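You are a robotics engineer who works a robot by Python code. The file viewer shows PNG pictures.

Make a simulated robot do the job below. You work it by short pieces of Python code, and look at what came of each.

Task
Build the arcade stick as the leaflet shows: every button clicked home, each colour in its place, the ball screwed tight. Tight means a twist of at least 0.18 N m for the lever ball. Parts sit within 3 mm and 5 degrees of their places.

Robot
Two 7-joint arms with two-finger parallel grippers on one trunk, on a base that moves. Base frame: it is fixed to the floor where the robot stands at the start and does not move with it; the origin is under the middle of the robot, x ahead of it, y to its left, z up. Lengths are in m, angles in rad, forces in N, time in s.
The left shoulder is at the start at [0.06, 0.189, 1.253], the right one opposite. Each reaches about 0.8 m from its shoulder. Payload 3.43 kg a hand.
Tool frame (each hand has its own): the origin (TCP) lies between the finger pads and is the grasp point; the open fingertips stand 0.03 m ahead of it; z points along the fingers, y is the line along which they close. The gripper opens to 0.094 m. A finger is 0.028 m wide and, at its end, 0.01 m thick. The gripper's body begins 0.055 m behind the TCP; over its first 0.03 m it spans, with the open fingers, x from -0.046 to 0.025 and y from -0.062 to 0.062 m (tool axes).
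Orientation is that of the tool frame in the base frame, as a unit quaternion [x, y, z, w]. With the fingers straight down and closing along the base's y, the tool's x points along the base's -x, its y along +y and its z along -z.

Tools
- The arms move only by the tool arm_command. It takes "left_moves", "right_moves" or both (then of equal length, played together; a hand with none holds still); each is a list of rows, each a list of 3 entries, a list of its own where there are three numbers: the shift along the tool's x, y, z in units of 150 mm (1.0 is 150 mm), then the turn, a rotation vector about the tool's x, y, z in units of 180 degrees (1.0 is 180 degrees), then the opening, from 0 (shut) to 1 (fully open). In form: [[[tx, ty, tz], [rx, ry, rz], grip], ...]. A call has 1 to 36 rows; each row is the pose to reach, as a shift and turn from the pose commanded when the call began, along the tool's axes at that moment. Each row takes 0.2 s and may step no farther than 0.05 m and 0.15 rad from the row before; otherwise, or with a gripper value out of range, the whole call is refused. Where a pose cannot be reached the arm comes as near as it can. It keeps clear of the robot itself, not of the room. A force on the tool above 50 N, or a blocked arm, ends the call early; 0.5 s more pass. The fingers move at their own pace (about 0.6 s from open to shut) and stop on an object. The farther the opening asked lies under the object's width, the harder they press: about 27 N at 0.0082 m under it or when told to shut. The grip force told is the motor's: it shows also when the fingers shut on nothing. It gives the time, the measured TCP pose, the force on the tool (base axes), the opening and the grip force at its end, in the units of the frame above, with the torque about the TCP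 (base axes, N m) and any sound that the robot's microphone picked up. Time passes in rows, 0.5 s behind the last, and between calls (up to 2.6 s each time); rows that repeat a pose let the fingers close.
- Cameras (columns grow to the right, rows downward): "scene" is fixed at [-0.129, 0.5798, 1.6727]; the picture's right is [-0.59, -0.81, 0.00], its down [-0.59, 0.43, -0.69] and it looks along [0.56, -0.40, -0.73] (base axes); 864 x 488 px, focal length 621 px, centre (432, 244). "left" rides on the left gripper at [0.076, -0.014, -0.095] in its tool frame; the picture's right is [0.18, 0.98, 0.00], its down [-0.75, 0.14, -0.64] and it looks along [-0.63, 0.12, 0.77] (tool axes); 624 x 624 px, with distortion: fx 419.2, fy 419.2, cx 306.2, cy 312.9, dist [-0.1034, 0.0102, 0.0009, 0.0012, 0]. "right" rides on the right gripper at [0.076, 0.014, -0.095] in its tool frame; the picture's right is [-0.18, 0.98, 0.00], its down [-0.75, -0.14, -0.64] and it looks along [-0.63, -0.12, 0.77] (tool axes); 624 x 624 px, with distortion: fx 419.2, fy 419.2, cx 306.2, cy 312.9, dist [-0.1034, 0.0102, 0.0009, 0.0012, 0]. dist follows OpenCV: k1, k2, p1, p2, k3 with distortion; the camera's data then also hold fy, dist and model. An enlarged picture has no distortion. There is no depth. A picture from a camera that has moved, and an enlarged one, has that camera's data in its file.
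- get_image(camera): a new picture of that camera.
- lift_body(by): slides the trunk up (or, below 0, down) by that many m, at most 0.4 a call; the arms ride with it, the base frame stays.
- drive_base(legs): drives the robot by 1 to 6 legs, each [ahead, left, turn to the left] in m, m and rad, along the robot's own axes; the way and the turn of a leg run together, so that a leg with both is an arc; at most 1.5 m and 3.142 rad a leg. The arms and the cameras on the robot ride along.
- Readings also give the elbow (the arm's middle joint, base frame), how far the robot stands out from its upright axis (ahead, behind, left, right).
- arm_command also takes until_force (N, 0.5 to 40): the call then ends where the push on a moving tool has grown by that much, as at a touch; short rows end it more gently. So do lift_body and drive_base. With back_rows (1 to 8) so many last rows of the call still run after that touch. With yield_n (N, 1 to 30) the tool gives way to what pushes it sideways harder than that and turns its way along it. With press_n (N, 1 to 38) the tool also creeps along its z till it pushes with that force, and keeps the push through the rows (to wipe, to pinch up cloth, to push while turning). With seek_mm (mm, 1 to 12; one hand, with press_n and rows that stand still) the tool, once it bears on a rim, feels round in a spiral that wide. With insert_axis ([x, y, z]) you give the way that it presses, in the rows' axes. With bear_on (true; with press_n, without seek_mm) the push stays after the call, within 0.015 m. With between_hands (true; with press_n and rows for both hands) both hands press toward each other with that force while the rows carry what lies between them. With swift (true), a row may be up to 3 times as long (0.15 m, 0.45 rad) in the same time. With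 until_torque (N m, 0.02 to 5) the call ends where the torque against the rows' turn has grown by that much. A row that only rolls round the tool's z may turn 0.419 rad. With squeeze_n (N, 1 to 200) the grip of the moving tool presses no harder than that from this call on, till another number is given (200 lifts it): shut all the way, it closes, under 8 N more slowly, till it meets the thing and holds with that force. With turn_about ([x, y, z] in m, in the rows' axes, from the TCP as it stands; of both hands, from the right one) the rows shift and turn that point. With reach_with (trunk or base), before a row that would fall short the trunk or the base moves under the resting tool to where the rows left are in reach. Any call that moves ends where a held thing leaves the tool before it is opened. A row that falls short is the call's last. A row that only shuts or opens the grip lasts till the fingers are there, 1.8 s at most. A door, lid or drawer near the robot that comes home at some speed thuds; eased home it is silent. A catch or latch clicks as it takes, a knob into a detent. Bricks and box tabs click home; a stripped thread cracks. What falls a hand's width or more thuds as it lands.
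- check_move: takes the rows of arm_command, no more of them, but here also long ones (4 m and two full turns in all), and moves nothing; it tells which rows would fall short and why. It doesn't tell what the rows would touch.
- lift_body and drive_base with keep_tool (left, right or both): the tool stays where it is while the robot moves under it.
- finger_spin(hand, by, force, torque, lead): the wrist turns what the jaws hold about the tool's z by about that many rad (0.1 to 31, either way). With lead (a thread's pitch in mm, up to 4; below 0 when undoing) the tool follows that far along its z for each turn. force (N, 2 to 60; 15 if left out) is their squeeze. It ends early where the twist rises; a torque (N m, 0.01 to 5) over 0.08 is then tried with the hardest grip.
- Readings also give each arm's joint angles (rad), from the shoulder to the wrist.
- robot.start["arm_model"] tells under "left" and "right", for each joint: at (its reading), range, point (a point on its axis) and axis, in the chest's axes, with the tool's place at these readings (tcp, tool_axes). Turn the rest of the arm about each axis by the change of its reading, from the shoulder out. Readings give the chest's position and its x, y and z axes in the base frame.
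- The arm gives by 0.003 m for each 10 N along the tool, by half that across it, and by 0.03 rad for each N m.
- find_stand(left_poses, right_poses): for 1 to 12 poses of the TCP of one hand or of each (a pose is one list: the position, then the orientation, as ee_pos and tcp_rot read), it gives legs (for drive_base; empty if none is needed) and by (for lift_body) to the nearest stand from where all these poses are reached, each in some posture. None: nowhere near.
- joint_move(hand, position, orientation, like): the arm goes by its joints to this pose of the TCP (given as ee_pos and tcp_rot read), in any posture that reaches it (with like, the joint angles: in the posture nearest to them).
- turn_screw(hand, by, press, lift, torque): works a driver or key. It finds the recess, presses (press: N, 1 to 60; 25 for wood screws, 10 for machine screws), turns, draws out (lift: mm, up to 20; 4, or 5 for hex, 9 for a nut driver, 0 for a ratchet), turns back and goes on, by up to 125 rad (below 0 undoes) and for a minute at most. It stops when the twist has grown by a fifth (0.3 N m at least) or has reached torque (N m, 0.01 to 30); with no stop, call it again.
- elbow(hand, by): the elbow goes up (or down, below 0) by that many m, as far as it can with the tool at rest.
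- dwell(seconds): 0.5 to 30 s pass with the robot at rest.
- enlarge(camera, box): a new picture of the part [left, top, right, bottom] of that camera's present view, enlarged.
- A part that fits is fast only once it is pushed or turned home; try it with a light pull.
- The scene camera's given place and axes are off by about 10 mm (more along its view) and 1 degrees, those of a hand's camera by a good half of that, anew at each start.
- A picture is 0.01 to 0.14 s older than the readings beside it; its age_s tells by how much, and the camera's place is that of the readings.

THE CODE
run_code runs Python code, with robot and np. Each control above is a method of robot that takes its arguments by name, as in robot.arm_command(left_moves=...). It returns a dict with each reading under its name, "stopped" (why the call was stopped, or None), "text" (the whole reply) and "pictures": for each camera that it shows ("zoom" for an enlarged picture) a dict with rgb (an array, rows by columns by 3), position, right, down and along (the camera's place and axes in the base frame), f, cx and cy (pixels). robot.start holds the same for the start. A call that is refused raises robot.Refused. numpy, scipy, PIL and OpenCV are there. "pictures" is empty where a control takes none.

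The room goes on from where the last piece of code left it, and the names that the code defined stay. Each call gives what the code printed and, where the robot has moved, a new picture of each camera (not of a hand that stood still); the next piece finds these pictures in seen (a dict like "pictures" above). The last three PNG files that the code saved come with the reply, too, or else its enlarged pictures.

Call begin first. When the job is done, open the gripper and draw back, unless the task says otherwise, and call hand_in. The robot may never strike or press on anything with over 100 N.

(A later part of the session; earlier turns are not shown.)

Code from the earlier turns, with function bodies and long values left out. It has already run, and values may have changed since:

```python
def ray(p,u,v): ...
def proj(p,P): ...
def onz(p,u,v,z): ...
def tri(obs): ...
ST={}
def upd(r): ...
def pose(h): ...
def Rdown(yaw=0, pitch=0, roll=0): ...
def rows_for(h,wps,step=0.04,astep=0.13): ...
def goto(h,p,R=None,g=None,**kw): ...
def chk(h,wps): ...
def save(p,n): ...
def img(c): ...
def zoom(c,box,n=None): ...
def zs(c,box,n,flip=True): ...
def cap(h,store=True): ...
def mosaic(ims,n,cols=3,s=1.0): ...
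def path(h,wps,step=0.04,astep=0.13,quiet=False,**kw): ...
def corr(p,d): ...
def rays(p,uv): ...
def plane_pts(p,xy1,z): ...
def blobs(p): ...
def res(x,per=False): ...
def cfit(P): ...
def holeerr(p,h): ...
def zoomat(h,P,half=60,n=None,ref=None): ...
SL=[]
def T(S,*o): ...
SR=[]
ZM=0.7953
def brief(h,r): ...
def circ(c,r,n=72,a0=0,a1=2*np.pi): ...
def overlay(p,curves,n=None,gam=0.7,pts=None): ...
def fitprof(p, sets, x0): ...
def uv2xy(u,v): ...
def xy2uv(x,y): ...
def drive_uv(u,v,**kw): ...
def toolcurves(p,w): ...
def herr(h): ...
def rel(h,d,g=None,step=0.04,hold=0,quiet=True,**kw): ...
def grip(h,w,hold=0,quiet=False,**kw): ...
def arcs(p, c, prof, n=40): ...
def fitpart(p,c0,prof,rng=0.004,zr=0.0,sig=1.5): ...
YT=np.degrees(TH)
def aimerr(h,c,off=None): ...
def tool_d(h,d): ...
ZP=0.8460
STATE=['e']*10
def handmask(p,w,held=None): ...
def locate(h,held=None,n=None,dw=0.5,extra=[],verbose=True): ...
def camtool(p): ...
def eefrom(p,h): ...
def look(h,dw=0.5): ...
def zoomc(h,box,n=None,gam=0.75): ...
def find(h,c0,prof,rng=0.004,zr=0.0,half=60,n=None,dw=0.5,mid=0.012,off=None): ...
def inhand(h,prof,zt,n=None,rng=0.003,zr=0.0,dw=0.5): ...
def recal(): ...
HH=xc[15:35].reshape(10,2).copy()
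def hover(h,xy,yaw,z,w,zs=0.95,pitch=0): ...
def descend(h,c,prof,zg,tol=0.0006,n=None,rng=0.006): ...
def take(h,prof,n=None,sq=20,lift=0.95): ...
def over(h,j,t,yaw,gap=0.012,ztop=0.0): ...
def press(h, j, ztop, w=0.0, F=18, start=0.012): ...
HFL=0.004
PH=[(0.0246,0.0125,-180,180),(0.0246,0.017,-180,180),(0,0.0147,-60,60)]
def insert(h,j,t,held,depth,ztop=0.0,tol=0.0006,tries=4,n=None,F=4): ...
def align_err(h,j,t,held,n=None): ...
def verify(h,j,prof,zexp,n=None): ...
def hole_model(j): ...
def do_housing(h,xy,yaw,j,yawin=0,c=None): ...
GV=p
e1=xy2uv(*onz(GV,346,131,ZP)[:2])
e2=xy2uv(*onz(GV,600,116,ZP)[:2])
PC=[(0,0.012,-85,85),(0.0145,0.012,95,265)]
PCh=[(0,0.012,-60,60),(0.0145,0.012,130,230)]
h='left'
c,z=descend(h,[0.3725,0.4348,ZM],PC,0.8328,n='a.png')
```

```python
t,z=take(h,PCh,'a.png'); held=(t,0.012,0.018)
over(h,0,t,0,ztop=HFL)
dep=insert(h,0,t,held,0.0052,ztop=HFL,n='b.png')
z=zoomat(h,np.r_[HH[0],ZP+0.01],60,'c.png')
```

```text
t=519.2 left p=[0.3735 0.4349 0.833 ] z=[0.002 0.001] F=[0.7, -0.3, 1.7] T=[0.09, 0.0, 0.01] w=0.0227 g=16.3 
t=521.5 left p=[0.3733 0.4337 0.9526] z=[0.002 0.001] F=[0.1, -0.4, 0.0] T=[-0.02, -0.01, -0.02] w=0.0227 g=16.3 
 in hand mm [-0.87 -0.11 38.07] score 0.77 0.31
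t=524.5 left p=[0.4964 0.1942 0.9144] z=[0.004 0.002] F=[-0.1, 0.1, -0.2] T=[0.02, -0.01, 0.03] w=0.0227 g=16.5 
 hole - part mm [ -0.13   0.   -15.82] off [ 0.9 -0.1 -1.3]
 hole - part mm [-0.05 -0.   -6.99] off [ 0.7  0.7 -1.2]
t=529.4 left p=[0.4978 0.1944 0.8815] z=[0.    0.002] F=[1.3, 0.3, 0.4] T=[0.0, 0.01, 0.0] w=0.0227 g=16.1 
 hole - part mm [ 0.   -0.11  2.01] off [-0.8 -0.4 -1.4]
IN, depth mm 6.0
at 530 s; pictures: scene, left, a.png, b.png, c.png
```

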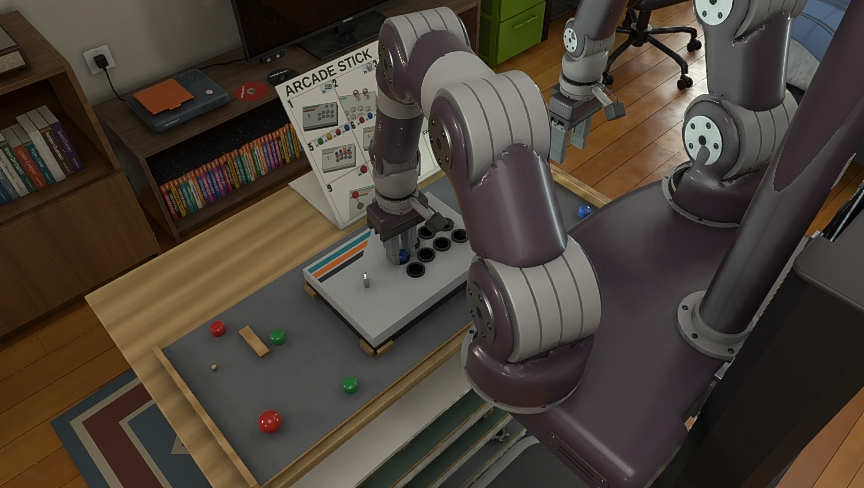

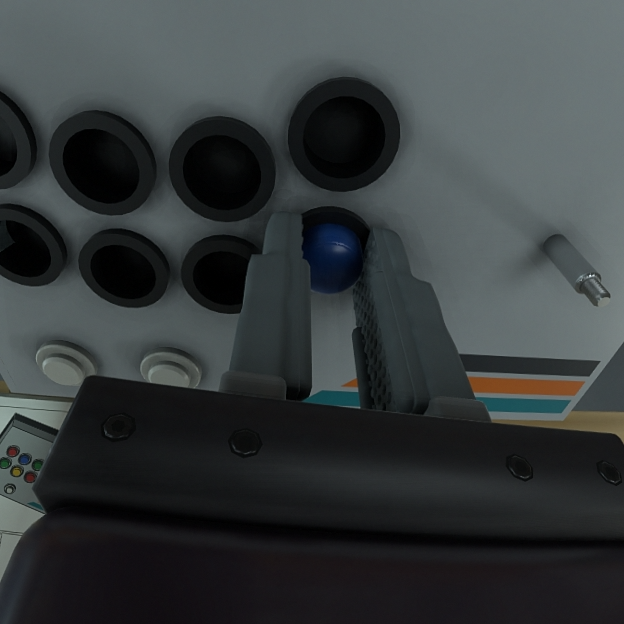

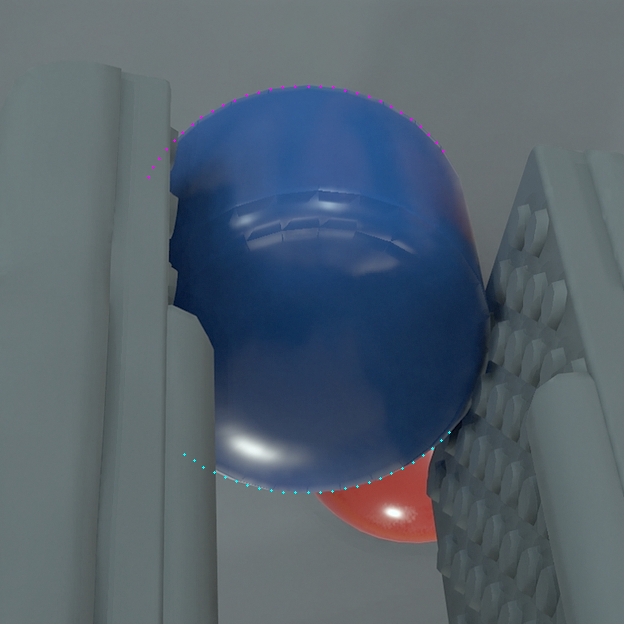

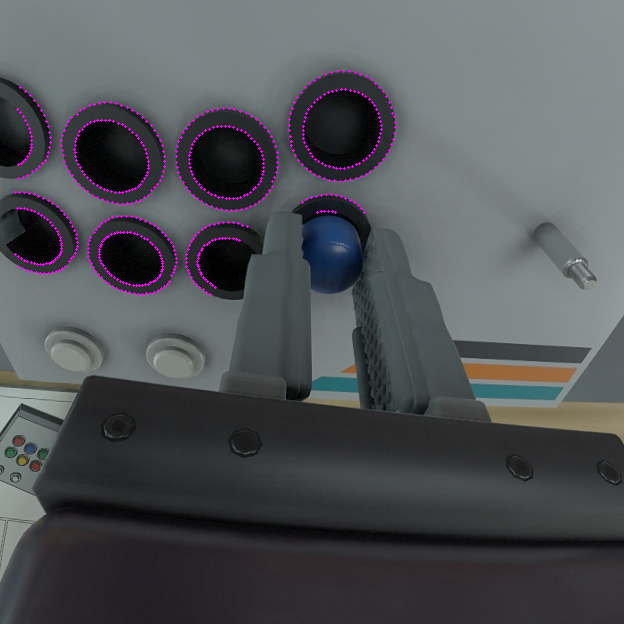

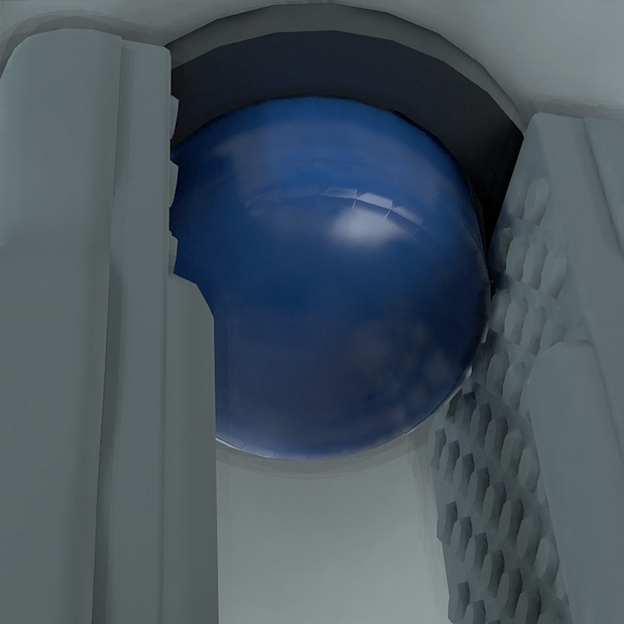

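```python
grip(h,0.033,hold=1); STATE[0]='c'
rel(h,[0,0,0.02])
VC=[(0,0.012,100,260)]
z1=verify(h,0,VC,0.008)
r=press(h,0,0.008,w=0.0,start=0.016)
rel(h,[0,0,0.02]); rel(h,[-0.02,0,0.0],g=0.55)
z2=verify(h,0,VC,0.006)
mosaic([z1['ov'],z2['ov']],'a.png',cols=2)
```

```text
t=530.7 left p=[0.4982 0.1944 0.8814] z=[0.    0.002] F=[-0.3, -0.1, -0.5] T=[-0.01, 0.03, -0.01] w=0.0329 g=0.1 
 hole 0 top above panel mm 7.0 xy [-0.7 -0.2] score 0.89 0.43
 panel off mm [ 0.59  0.35 -0.51] rot [-0.0031  0.0005  0.    ] n 781 / 782 mad px 0.3
 tip to hole [  0.9   0.1 -23.2]
t=538.4 left p=[0.4979 0.195  0.8852] z=[0.002 0.002] F=[1.4, 0.0, 1.1] T=[0.02, -0.05, -0.02] w=0.0 g=11.9 STOP:stopped in row 16 (left hand): the force on the tool changed by as much as was asked; the commanded pose now lies on the row's line, as far along as t
   >> heard: snap
 tip above panel mm 10.04 reading 9.2 [1.6, 0.2, 2.7]
 hole 0 top above panel mm 6.5 xy [-0.4 -0. ] score 0.89 0.4
at 541 s; pictures: scene, left, a.png
```

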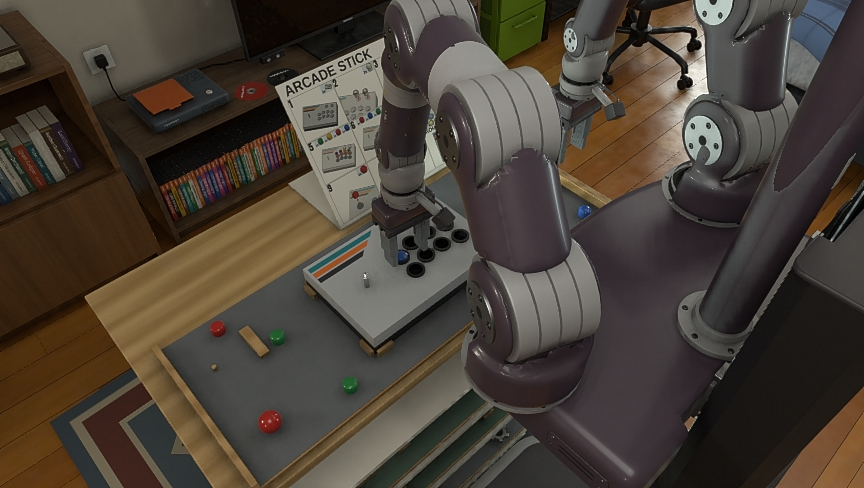

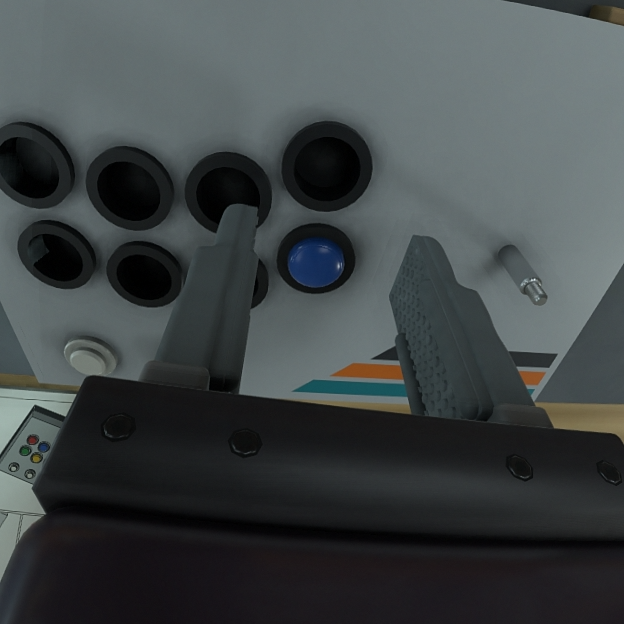

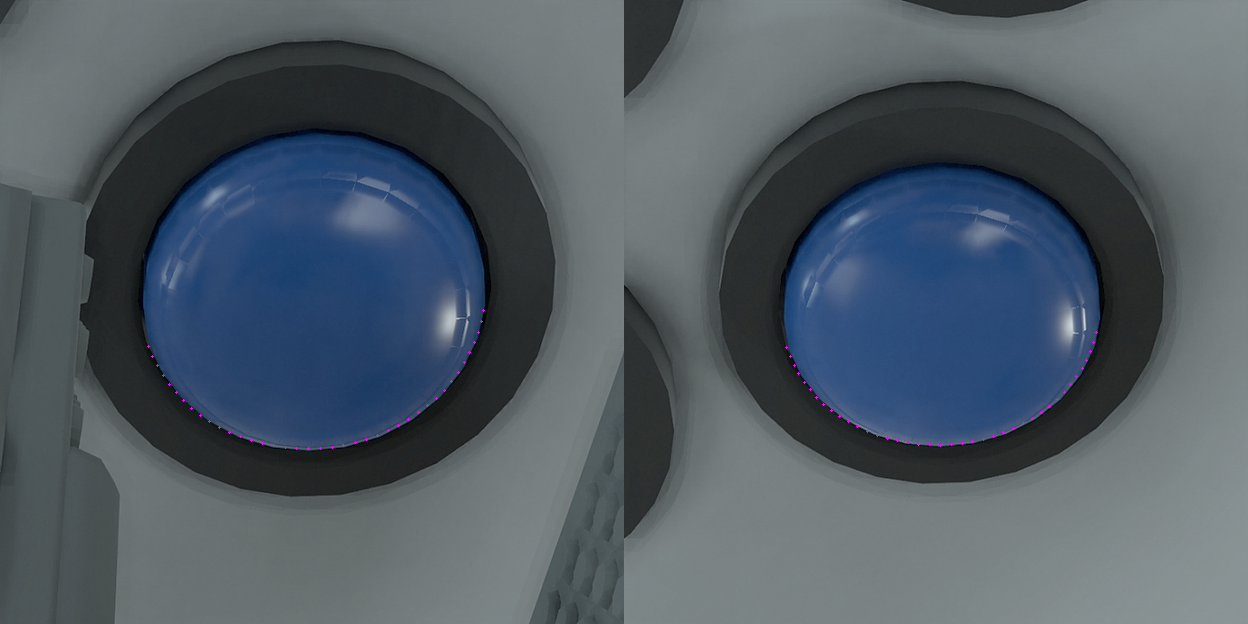

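```python
def do_cap(h,xy,yaw,j,yawin,c=None):
    ims=[]
    if c is None:
        hover(h,xy,yaw,0.877,0.038)
        c,z=descend(h,[*xy,ZM],PC,0.8328); ims.append(z['ov'])
    t,z=take(h,PCh); held=(t,0.012,0.018); ims.append(z['ov'])
    mosaic(list(ims),'a.png',s=0.6)
    assert 0.021<ST[h+'_width']<0.025 and np.hypot(t[0],t[1])<0.0025
    over(h,j,t,yawin,ztop=HFL)
    dep=insert(h,j,t,held,0.005,ztop=HFL)
    assert dep and dep>0.003
    grip(h,0.030,hold=1,quiet=True); STATE[j]='c'
    r=press(h,j,0.009,w=0.0,start=0.013)
    rel(h,[0,0,0.02]); back=pose(h)[1].apply([0.02,0,0]); rel(h,[back[0],back[1],0.0],g=0.5)
    z=verify(h,j,VC,0.006); ims.append(z['ov']); mosaic(ims,'a.png',s=0.6)
    assert 'snap' in r['text']
do_cap('left',[0.5888,0.5182],YT+90,1,YT+90)
```

```text
t=545.7 left p=[0.5897 0.5175 0.876 ] z=[0.006 0.   ] F=[0.3, -0.2, 0.6] T=[0.0, -0.02, -0.01] w=0.0375 g=0.1 
 found [0.5871 0.5192 0.7953] score 0.84 0.27 tool err mm [-0.87  1.91] z cam/read 0.8754 0.876
 found [0.5865 0.5192 0.7953] score 0.84 0.32 tool err mm [ 1.07 -0.04] z cam/read 0.8479 0.8486
 found [0.5864 0.5205 0.7953] score 0.84 0.32 tool err mm [0.25 0.1 ] z cam/read 0.833 0.834
t=551.1 left p=[0.5869 0.5196 0.834 ] z=[ 0.    -0.003] F=[-0.1, -0.7, -0.1] T=[-0.04, 0.02, 0.03] w=0.0227 g=16.4 
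t=553.2 left p=[0.5864 0.5191 0.95  ] z=[ 0.    -0.003] F=[0.2, 0.5, 1.3] T=[-0.03, -0.01, -0.02] w=0.0227 g=15.9 
 in hand mm [-0.86  0.07 38.59] score 0.81 0.28
t=557.0 left p=[0.5174 0.1584 0.9152] z=[ 0.001 -0.001] F=[0.4, 0.6, 0.0] T=[0.03, -0.01, -0.01] w=0.0227 g=16.7 
 hole - part mm [ -0.88   1.39 -15.32] off [ 0.3 -0.8 -1.1]
 hole - part mm [ 0.14 -0.54 -7.01] off [-0.6  0.4  0.7]
t=561.7 left p=[0.5171 0.1596 0.8844] z=[ 0.001 -0.001] F=[-1.1, -0.2, -0.7] T=[0.02, 0.03, -0.04] w=0.0227 g=15.7 
 hole - part mm [-0.37 -0.12  1.27] off [1.1 0.6 0.6]
IN, depth mm 5.3
 panel off mm [ 1.03 -0.01  0.51] rot [ 0.0028 -0.0023  0.0001] n 550 / 551 mad px 0.3
 tip to hole [ -0.8   0.7 -21.1]
t=569.3 left p=[0.5173 0.1607 0.8853] z=[ 0.001 -0.001] F=[2.1, 0.8, 1.5] T=[0.01, -0.05, 0.0] w=0.0001 g=21.1 STOP:stopped in row 15 (left hand): the force on the tool changed by as much as was asked; the commanded pose now lies on the row's line, as far along as t
   >> heard: snap
 tip above panel mm 9.44 reading 9.3 [1.4, 1.7, 1.0]
 hole 1 top above panel mm 5.9 xy [-0.1  0. ] score 0.89 0.39
at 572 s; pictures: scene, left, a.png
```

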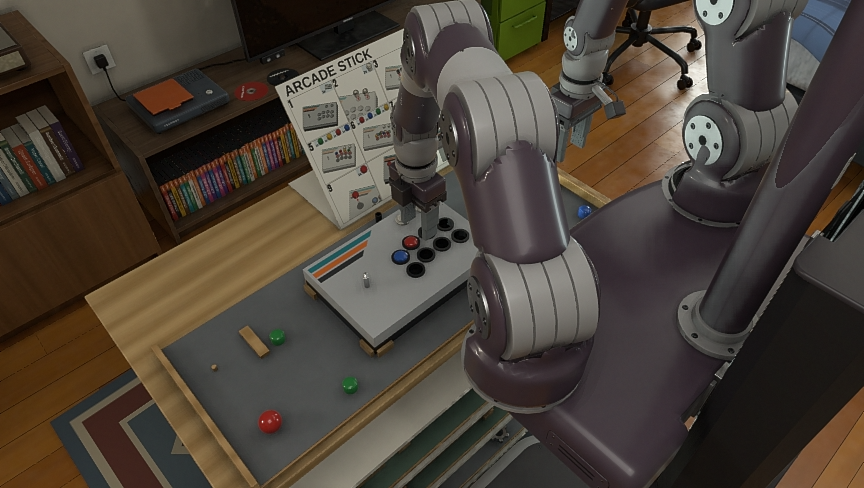

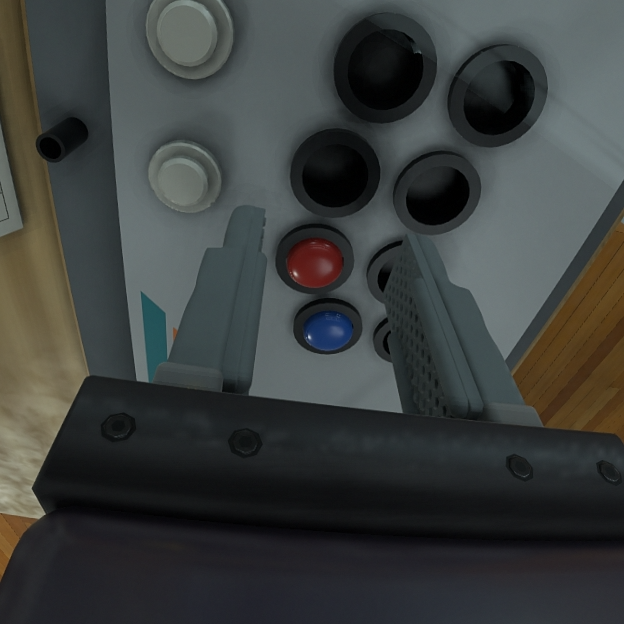

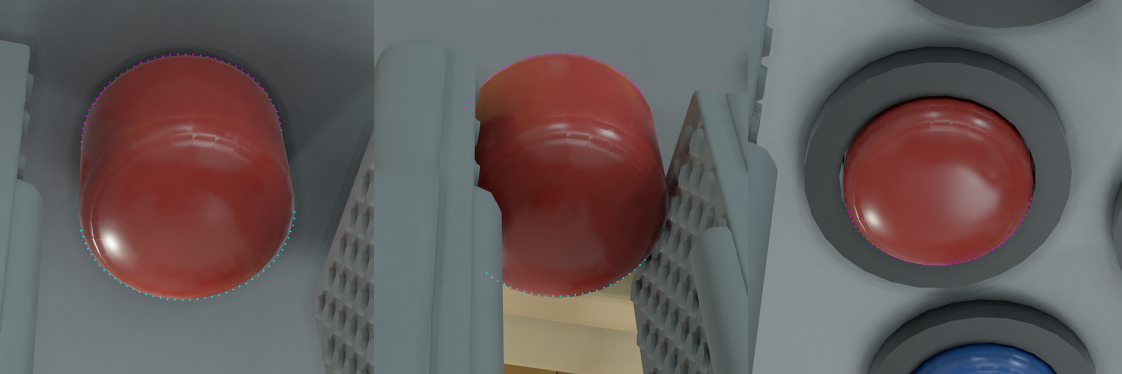

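```python
b1=onz(SL[0],297,149,0.803);b2=onz(SL[0],290,244,0.803);gc=onz(SL[0],256,162,0.803)
u_=(b2-b1)[:2];u_/=np.linalg.norm(u_);ang=np.degrees(np.arctan2(u_[1],u_[0]));gap=abs(u_[0]*(gc-b1)[1]-u_[1]*(gc-b1)[0]);print(b1,b2,gc,ang,gap)
assert gap>0.019
do_cap('left',[0.5096,0.4438],ang+90,3,YT+90)
```

```text
[0.4967 0.4685 0.803 ] [0.5629 0.4748 0.803 ] [0.5092 0.444  0.803 ] 5.498118215617215 0.025513317488661667
t=574.6 left p=[0.5101 0.447  0.8791] z=[ 0.001 -0.001] F=[1.0, -0.8, -0.4] T=[-0.01, 0.04, 0.04] w=0.0381 g=0.2 
 found [0.51   0.4447 0.7953] score 0.7 0.29 tool err mm [0.91 0.46] z cam/read 0.8773 0.8776
 found [0.5082 0.4453 0.7953] score 0.87 0.33 tool err mm [0.17 0.33] z cam/read 0.848 0.849
 found [0.5101 0.4458 0.7953] score 0.83 0.34 tool err mm [-1.28 -0.45] z cam/read 0.8324 0.8331
t=580.1 left p=[0.5107 0.4441 0.8318] z=[0.006 0.003] F=[0.3, -0.1, -0.2] T=[-0.01, 0.02, 0.0] w=0.0225 g=15.8 
t=582.6 left p=[0.5096 0.4418 0.9499] z=[0.006 0.003] F=[-0.3, -0.2, 0.4] T=[-0.02, 0.0, -0.04] w=0.0225 g=15.9 
 in hand mm [-0.79 -0.18 36.84] score 0.68 0.28
t=585.8 left p=[0.5137 0.0819 0.9138] z=[0. 0.] F=[-0.4, 0.1, 0.2] T=[-0.05, 0.02, -0.01] w=0.0225 g=16.4 
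 hole - part mm [  1.43  -1.71 -14.65] off [ 0.2  1.4 -0.4]
 hole - part mm [ 0.05  0.16 -7.  ] off [ 0.4  0.9 -0.7]
t=590.8 left p=[0.5155 0.0801 0.8834] z=[0.003 0.   ] F=[-0.1, 0.1, -0.3] T=[0.04, 0.02, -0.01] w=0.0225 g=16.2 
 hole - part mm [-0.25  0.75 -0.27] off [0.4 0.4 0.1]
IN, depth mm 3.7
 panel off mm [0.56 1.07 0.81] rot [-0.0012 -0.0046 -0.0012] n 131 / 131 mad px 0.2
 tip to hole [  0.1   1.6 -22.4]
t=598.8 left p=[0.5178 0.0819 0.8863] z=[-0.002  0.004] F=[2.2, -0.2, 1.9] T=[-0.01, -0.04, -0.02] w=0.0 g=21.2 STOP:stopped in row 16 (left hand): the force on the tool changed by as much as was asked; the commanded pose now lies on the row's line, as far along as t
   >> heard: snap
 tip above panel mm 9.8 reading 9.9 [2.7, 0.4, 1.4]
 hole 3 top above panel mm 6.0 xy [-0.1 -0.2] score 0.81 0.36
at 602 s; pictures: scene, left, a.png
```

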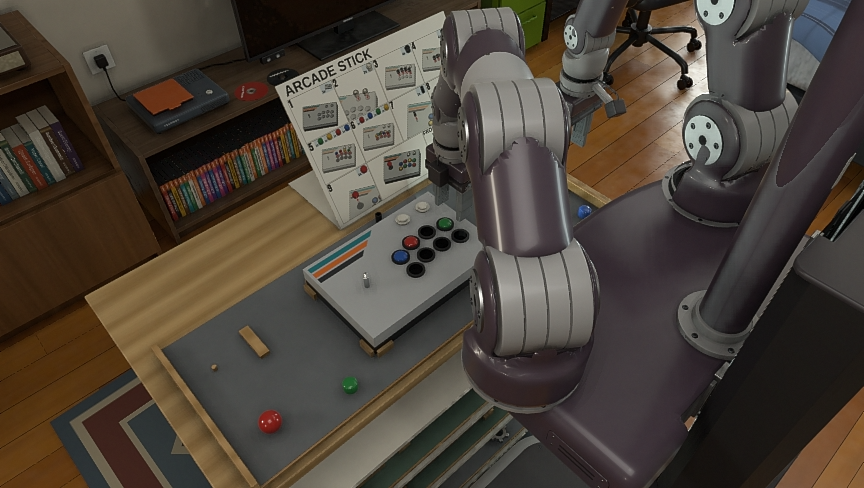

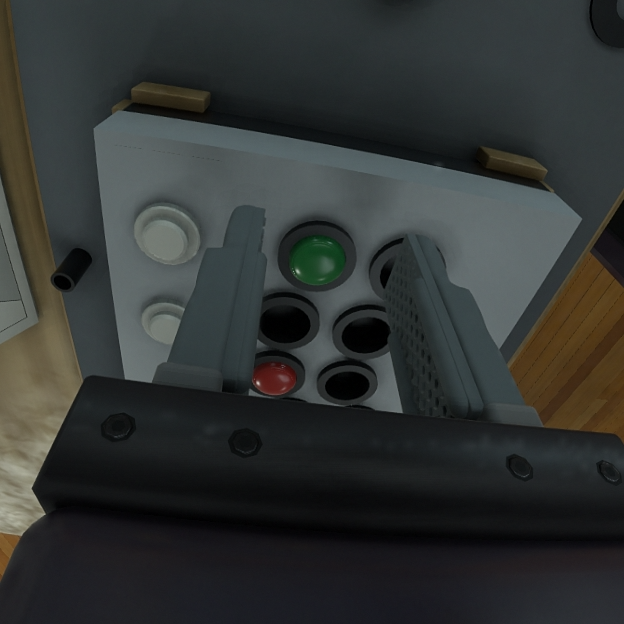

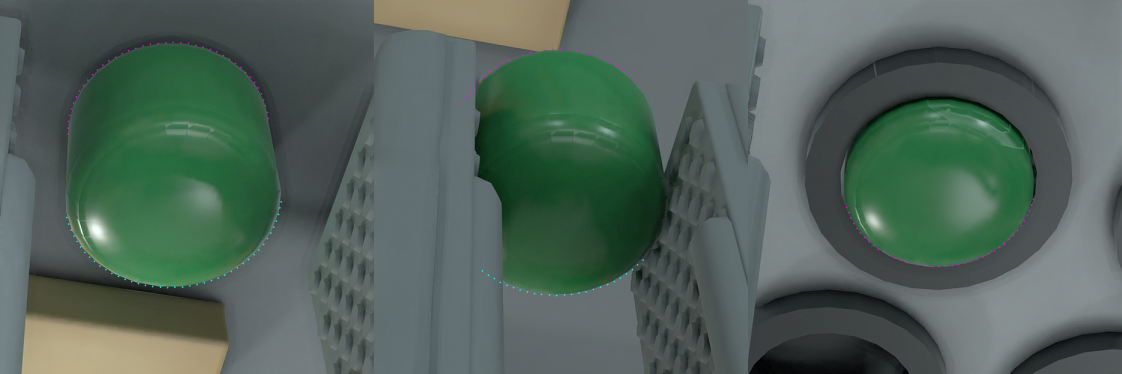

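```python
hover('left',[0.40,0.52],YT,0.98,0.05,zs=0.97)
do_cap('right',[0.513,-0.033],YT,2,YT-90)
```

```text
t=605.2 left p=[0.4002 0.5194 0.979 ] z=[ 0.002 -0.002] F=[0.0, 0.1, -0.2] T=[0.0, 0.0, 0.0] w=0.0502 g=0.0 
t=607.3 right p=[ 0.5142 -0.0323  0.8777] z=[ 0.    -0.002] F=[0.9, 0.1, -0.2] T=[0.05, 0.0, -0.01] w=0.0379 g=0.1 
 found [ 0.5132 -0.0329  0.7953] score 0.89 0.27 tool err mm [0.87 1.16] z cam/read 0.8769 0.8778
 found [ 0.5124 -0.0331  0.7953] score 0.89 0.32 tool err mm [0.58 0.45] z cam/read 0.8481 0.848
 found [ 0.5112 -0.0331  0.7953] score 0.72 0.31 tool err mm [1.15 0.44] z cam/read 0.8312 0.8337
t=613.1 right p=[ 0.5126 -0.0309  0.8324] z=[0.002 0.002] F=[-0.5, 0.4, 0.6] T=[-0.02, 0.0, -0.02] w=0.0224 g=16.2 
t=616.1 right p=[ 0.514  -0.0302  0.9508] z=[ 0.    -0.006] F=[0.8, -0.6, -0.2] T=[-0.03, -0.01, 0.01] w=0.0224 g=16.2 
 in hand mm [-0.31  0.07 36.69] score 0.8 0.27
t=620.5 right p=[0.5186 0.1209 0.9137] z=[-0.003  0.003] F=[0.0, -0.7, -0.7] T=[0.02, 0.02, 0.0] w=0.0224 g=16.1 
 hole - part mm [  1.56   1.47 -15.44] off [ 0.3 -0.5  0.7]
 hole - part mm [-0.28 -0.69 -7.02] off [ 1.   0.1 -0.8]
 hole - part mm [-0.26 -0.71 -7.03] off [ 0.9  0.1 -0.7]
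 hole - part mm [ 0.16 -0.03 -7.62] off [ 0.4 -0.8 -0.2]
t=626.3 right p=[0.5206 0.1219 0.8812] z=[0.003 0.003] F=[-0.7, -0.4, -0.3] T=[0.01, -0.02, 0.0] w=0.0224 g=15.4 
 hole - part mm [-0.56 -0.04  0.64] off [ 1.5 -0.3  0. ]
IN, depth mm 4.6
 panel off mm [0.85 0.34 0.2 ] rot [-0.0019 -0.0085  0.0021] n 463 / 464 mad px 0.39
 tip to hole [  0.5   0.4 -22.4]
t=633.5 right p=[0.5199 0.1206 0.8853] z=[0.004 0.004] F=[0.4, 0.2, 2.3] T=[-0.01, -0.03, 0.01] w=0.0 g=21.2 STOP:stopped in row 15 (right hand): the force on the tool changed by as much as was asked; the commanded pose now lies on the row's line, as far along as 
   >> heard: snap
 tip above panel mm 9.74 reading 9.3 [1.7, 0.3, 3.2]
 hole 2 top above panel mm 5.0 xy [ 0.1 -0.9] score 0.89 0.4
at 636 s; pictures: scene, right, left, a.png
```

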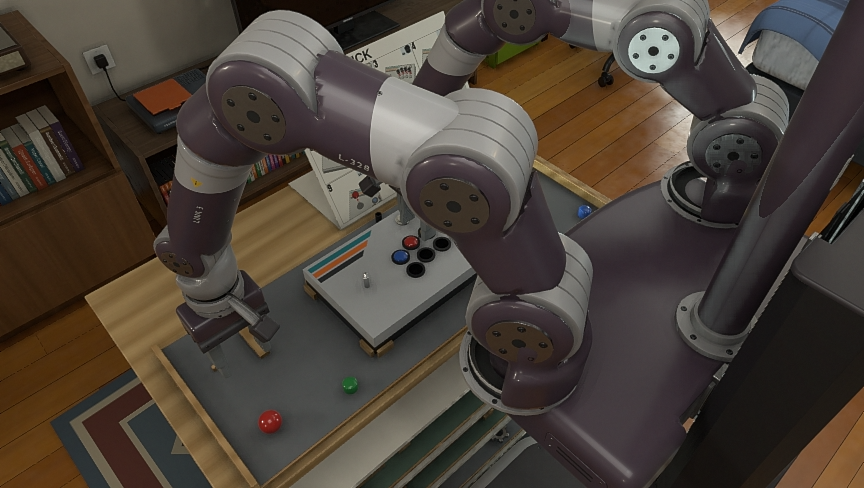

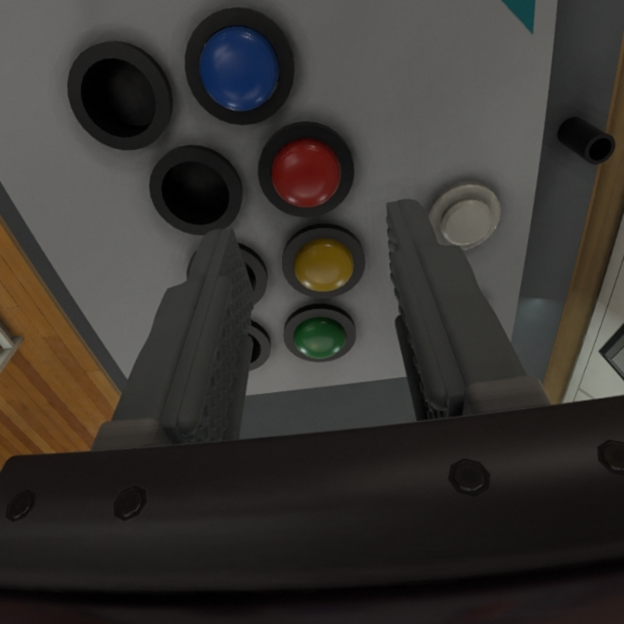

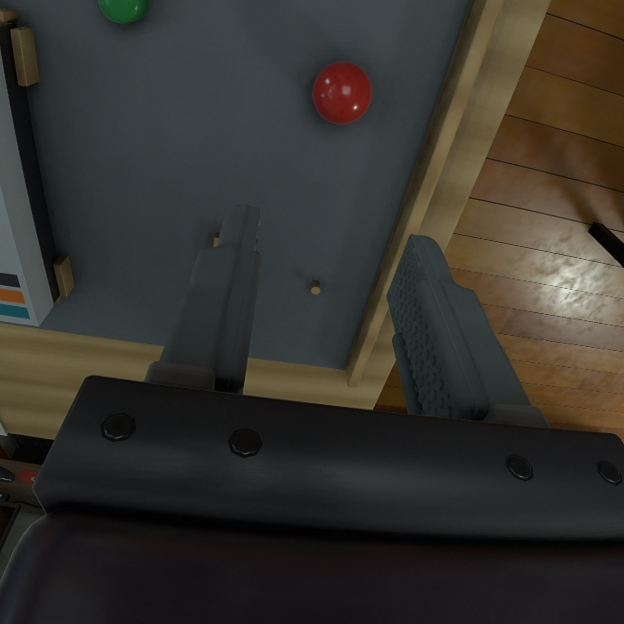

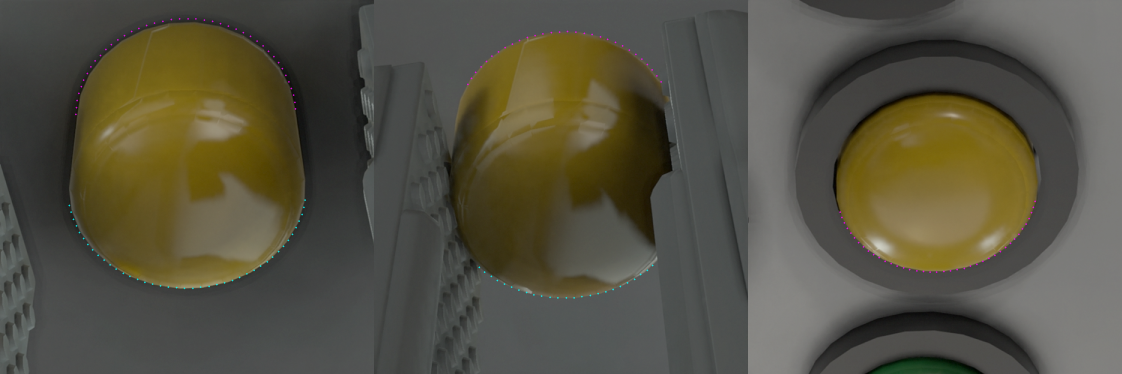

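```python
do_cap('right',[0.597,-0.073],YT,4,YT+90)
```

```text
t=640.2 right p=[ 0.5946 -0.0739  0.875 ] z=[-0.     0.004] F=[0.0, -0.6, 0.3] T=[0.01, 0.0, 0.01] w=0.0375 g=0.1 
 found [ 0.5972 -0.0735  0.7953] score 0.89 0.27 tool err mm [-1.63  0.97] z cam/read 0.8756 0.8745
 found [ 0.5974 -0.0739  0.7953] score 0.89 0.33 tool err mm [0.05 0.14] z cam/read 0.8481 0.8477
 found [ 0.5967 -0.0731  0.7953] score 0.89 0.3 tool err mm [0.51 0.1 ] z cam/read 0.8329 0.8338
t=645.0 right p=[ 0.5972 -0.0706  0.8323] z=[-0.004 -0.002] F=[0.4, -0.2, 0.4] T=[0.0, 0.01, 0.0] w=0.0228 g=16.6 
t=647.2 right p=[ 0.5985 -0.073   0.953 ] z=[-0.002 -0.   ] F=[1.0, -0.1, 0.0] T=[-0.02, 0.0, 0.01] w=0.0228 g=16.5 
 in hand mm [-0.46  0.11 37.29] score 0.85 0.33
t=651.1 right p=[0.4576 0.1927 0.9126] z=[0.004 0.004] F=[-0.1, 0.3, -0.1] T=[0.02, -0.04, -0.01] w=0.0228 g=15.6 
 hole - part mm [  0.1   -1.82 -15.28] off [ 1.2 -1.4 -1.1]
 hole - part mm [-0.42  0.09 -6.43] off [ 1.1 -0.7 -0.7]
t=655.3 right p=[0.4575 0.1915 0.8827] z=[0.001 0.004] F=[0.2, 0.0, 0.0] T=[0.0, 0.0, 0.02] w=0.0225 g=16.5 
 hole - part mm [-0.23 -0.27  0.86] off [-0.  -1.7  0.7]
IN, depth mm 4.9
 panel off mm [ 0.35 -0.65  0.41] rot [0.0038 0.0036 0.0019] n 334 / 337 mad px 0.31
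 tip to hole [ -0.6   1.  -22.7]
t=662.9 right p=[0.4566 0.1924 0.8851] z=[0.004 0.004] F=[0.4, -0.5, 2.0] T=[-0.01, -0.03, 0.02] w=0.0002 g=12.0 STOP:stopped in row 16 (right hand): the force on the tool changed by as much as was asked; the commanded pose now lies on the row's line, as far along as 
   >> heard: snap
 tip above panel mm 9.9 reading 9.1 [1.0, -0.3, 1.1]
 hole 4 top above panel mm 7.2 xy [-0.3 -0.9] score 0.89 0.38
at 666 s; pictures: scene, right, a.png
```

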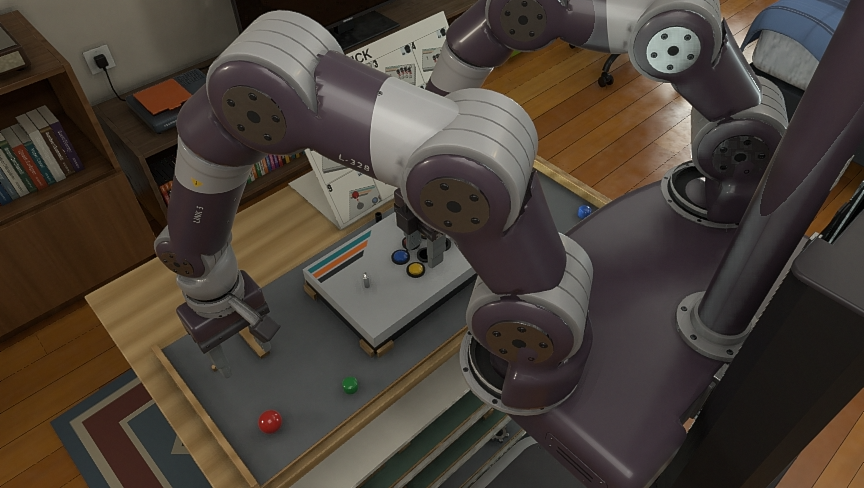

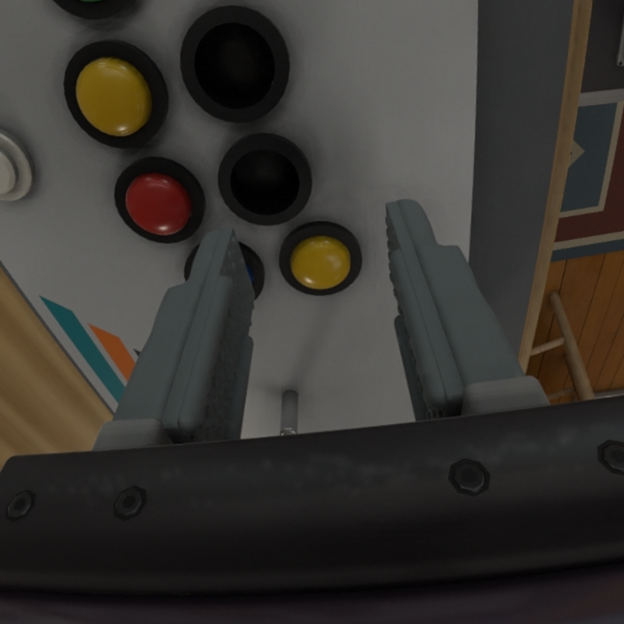

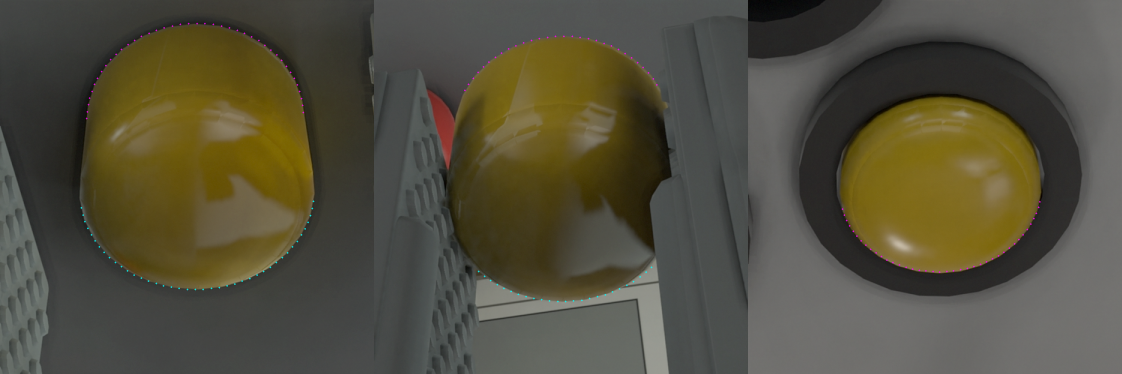

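```python
h='right'
hover(h,[0.4059,-0.1901],YT-90,0.877,0.034)
c,z=find(h,[0.4059,-0.1901,ZM],PC,0.006); BV=look(h,0)
print(xy2uv(*c[:2]))
a=overlay(BV,[np.array([[*uv2xy(u,v),ZM] for u in np.arange(0.34,0.44,0.01) for v in np.arange(-0.27,-0.19,0.01)])],'a.png')
print('mat corner',xy2uv(*onz(SR[1],76,184,ZM)[:2]),xy2uv(*onz(SR[0],252,360,ZM)[:2]))
```

```text
t=671.9 right p=[ 0.4047 -0.19    0.8771] z=[0.001 0.001] F=[0.4, 0.0, 0.6] T=[-0.02, 0.01, 0.01] w=0.0345 g=0.1 
 found [ 0.4091 -0.1926  0.7953] score 0.87 0.24 tool err mm [-1.52  3.12] z cam/read 0.8773 0.8767
[ 0.3883 -0.2317]
mat corner [ 0.3552 -0.2682] [ 0.6697 -0.2697]
at 672 s; pictures: scene, right, a.png
```

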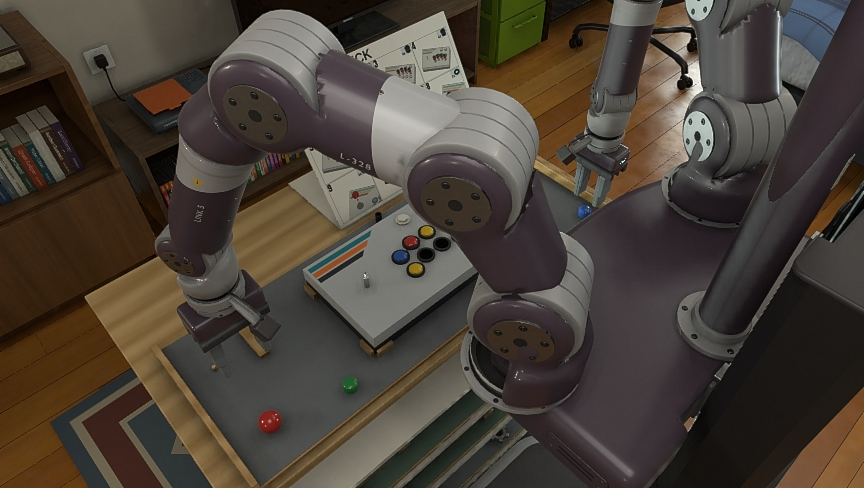

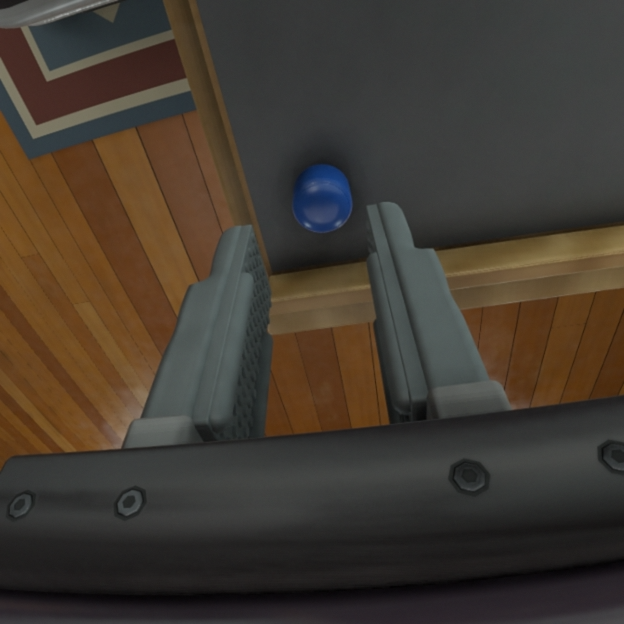

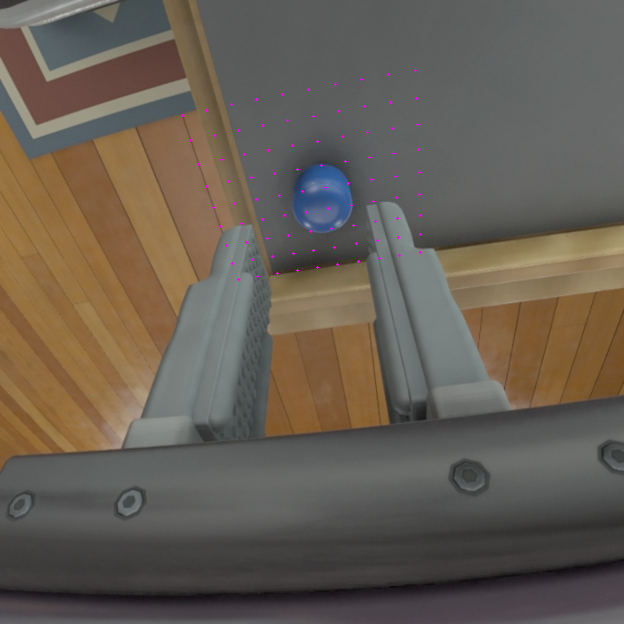

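```python
c,z=descend(h,c,PC,0.8328)
do_cap('right',None,None,6,YT-90,c=c)
```

```text
found [ 0.4092 -0.1926  0.7953] score 0.87 0.26 tool err mm [-1.52  3.02] z cam/read 0.8773 0.8767
 found [ 0.4086 -0.1917  0.7953] score 0.89 0.3 tool err mm [ 0.55 -0.77] z cam/read 0.8473 0.8456
 found [ 0.4091 -0.1901  0.7953] score 0.63 0.29 tool err mm [ 0.88 -0.02] z cam/read 0.8324 0.8336
t=677.6 right p=[ 0.4079 -0.1905  0.8329] z=[-0.004  0.001] F=[0.1, -0.1, 0.4] T=[0.01, -0.04, 0.01] w=0.023 g=16.0 
t=680.0 right p=[ 0.4053 -0.1898  0.9512] z=[-0.004  0.001] F=[-1.0, -0.1, 0.2] T=[0.0, 0.01, -0.02] w=0.023 g=16.2 
 in hand mm [-0.27  0.17 38.04] score 0.87 0.35
t=682.7 right p=[0.478  0.1177 0.9151] z=[0.003 0.003] F=[0.4, -0.3, -1.1] T=[-0.04, -0.01, 0.03] w=0.023 g=16.6 
 hole - part mm [ -1.6   -0.42 -18.  ] off [ 0.5 -1.1 -0.5]
 hole - part mm [-0.01  0.29 -6.91] off [-0.1 -1.2 -0.6]
t=687.6 right p=[0.4772 0.1177 0.8818] z=[0.004 0.004] F=[0.3, 0.4, 0.0] T=[0.0, -0.02, -0.01] w=0.023 g=15.5 
 hole - part mm [-0.18  0.5   1.52] off [ 0.7 -0.4 -1.6]
IN, depth mm 5.5
 panel off mm [ 0.91 -0.44 -0.75] rot [-0.0021 -0.0043  0.0006] n 329 / 333 mad px 0.3
 tip to hole [  0.1   0.7 -23.5]
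t=695.1 right p=[0.4788 0.1168 0.8866] z=[0. 0.] F=[0.1, 0.6, 2.6] T=[0.04, 0.02, -0.01] w=0.0001 g=19.5 STOP:stopped in row 15 (right hand): the force on the tool changed by as much as was asked; the commanded pose now lies on the row's line, as far along as 
   >> heard: snap
 tip above panel mm 10.2 reading 10.6 [0.4, -0.2, 2.3]
 hole 6 top above panel mm 5.7 xy [ 0.1 -0.3] score 0.86 0.4
at 698 s; pictures: scene, right, a.png
```

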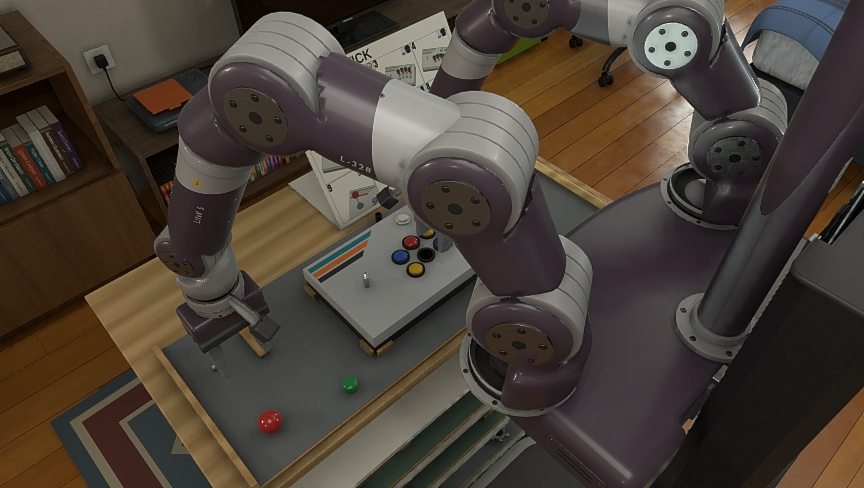

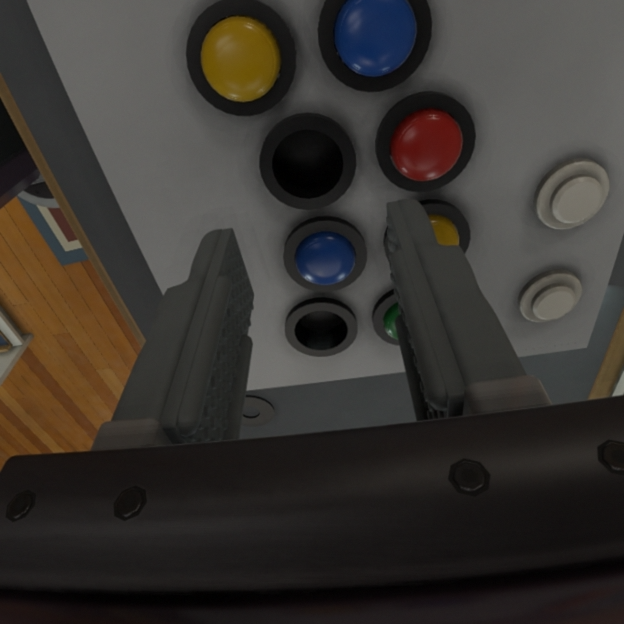

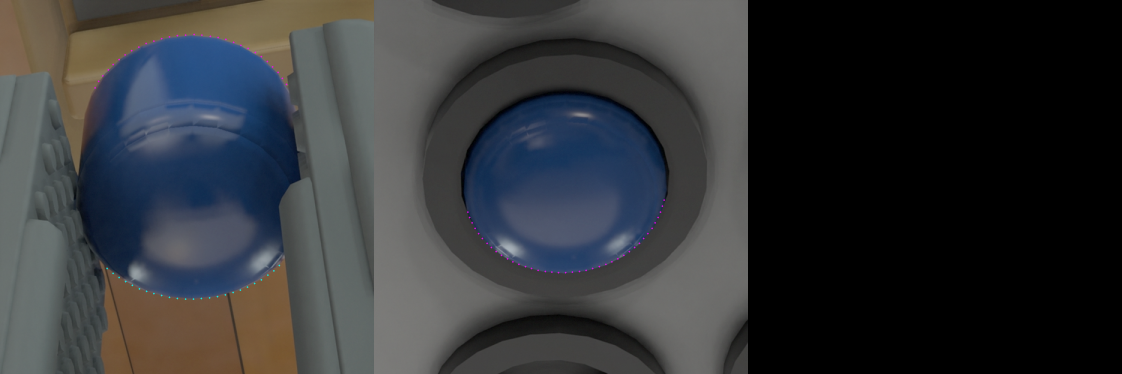

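```python
print(onz(SR[0],347,331,0.8035))
chk('right',[([0.478,0.13,0.95],None),([0.665,-0.111,0.95],Rdown(YT)),([0.665,-0.111,0.832],None)])
do_cap('right',[0.665,-0.111],YT,7,YT-90)
```

```text
[ 0.6644 -0.1124  0.8035]
every row is in reach
t=701.9 right p=[ 0.6655 -0.1119  0.8772] z=[0.004 0.   ] F=[-0.5, -0.8, -0.7] T=[0.0, 0.02, -0.01] w=0.038 g=0.1 
 found [ 0.6638 -0.1121  0.7953] score 0.85 0.31 tool err mm [2.19 0.27] z cam/read 0.8773 0.877
 found [ 0.6644 -0.1115  0.7953] score 0.87 0.33 tool err mm [-0.02 -0.72] z cam/read 0.8491 0.8497
 found [ 0.664  -0.113   0.7953] score 0.84 0.3 tool err mm [-0.95 -0.95] z cam/read 0.8319 0.8306
 found [ 0.6632 -0.1114  0.7953] score 0.6 0.28 tool err mm [1.43 0.48] z cam/read 0.8291 0.8315
t=708.7 right p=[ 0.6647 -0.1103  0.8332] z=[0.004 0.006] F=[0.3, 0.2, -0.8] T=[0.0, 0.0, -0.03] w=0.0227 g=16.2 
t=711.0 right p=[ 0.6636 -0.1098  0.951 ] z=[0.006 0.004] F=[-0.5, -0.7, 0.2] T=[-0.01, 0.0, 0.03] w=0.0227 g=16.4 
 in hand mm [-0.85 -0.08 37.61] score 0.87 0.36
t=714.8 right p=[0.4731 0.0774 0.9139] z=[-0.004 -0.004] F=[0.4, 0.0, -0.1] T=[-0.01, 0.03, -0.02] w=0.0227 g=16.1 
 hole - part mm [  1.58   2.11 -16.72] off [ 1.7  0.  -1.7]
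 hole - part mm [ 0.02  0.12 -6.78] off [1.  0.2 0.2]
t=719.1 right p=[0.4755 0.0789 0.8834] z=[-0.001 -0.001] F=[0.3, -0.3, -0.9] T=[0.0, 0.01, -0.03] w=0.0227 g=16.0 
 hole - part mm [-0.34  0.41  0.2 ] off [ 1.2  0.3 -0.4]
IN, depth mm 4.2
 panel off mm [ 1.88 -0.88 -0.38] rot [-0.0038  0.0017  0.0014] n 232 / 232 mad px 0.3
 tip to hole [ -0.6  -0.5 -22.7]
t=726.0 right p=[0.4754 0.0776 0.8862] z=[-0.001 -0.001] F=[-0.1, -1.4, 2.0] T=[0.0, -0.01, 0.02] w=0.0002 g=20.7 STOP:stopped in row 14 (right hand): the force on the tool changed by as much as was asked; the commanded pose now lies on the row's line, as far along as 
   >> heard: snap
 tip above panel mm 9.96 reading 10.2 [-1.2, 0.1, 1.6]
 hole 7 top above panel mm 5.8 xy [ 0.1 -0.3] score 0.89 0.42
at 729 s; pictures: scene, right, a.png
```

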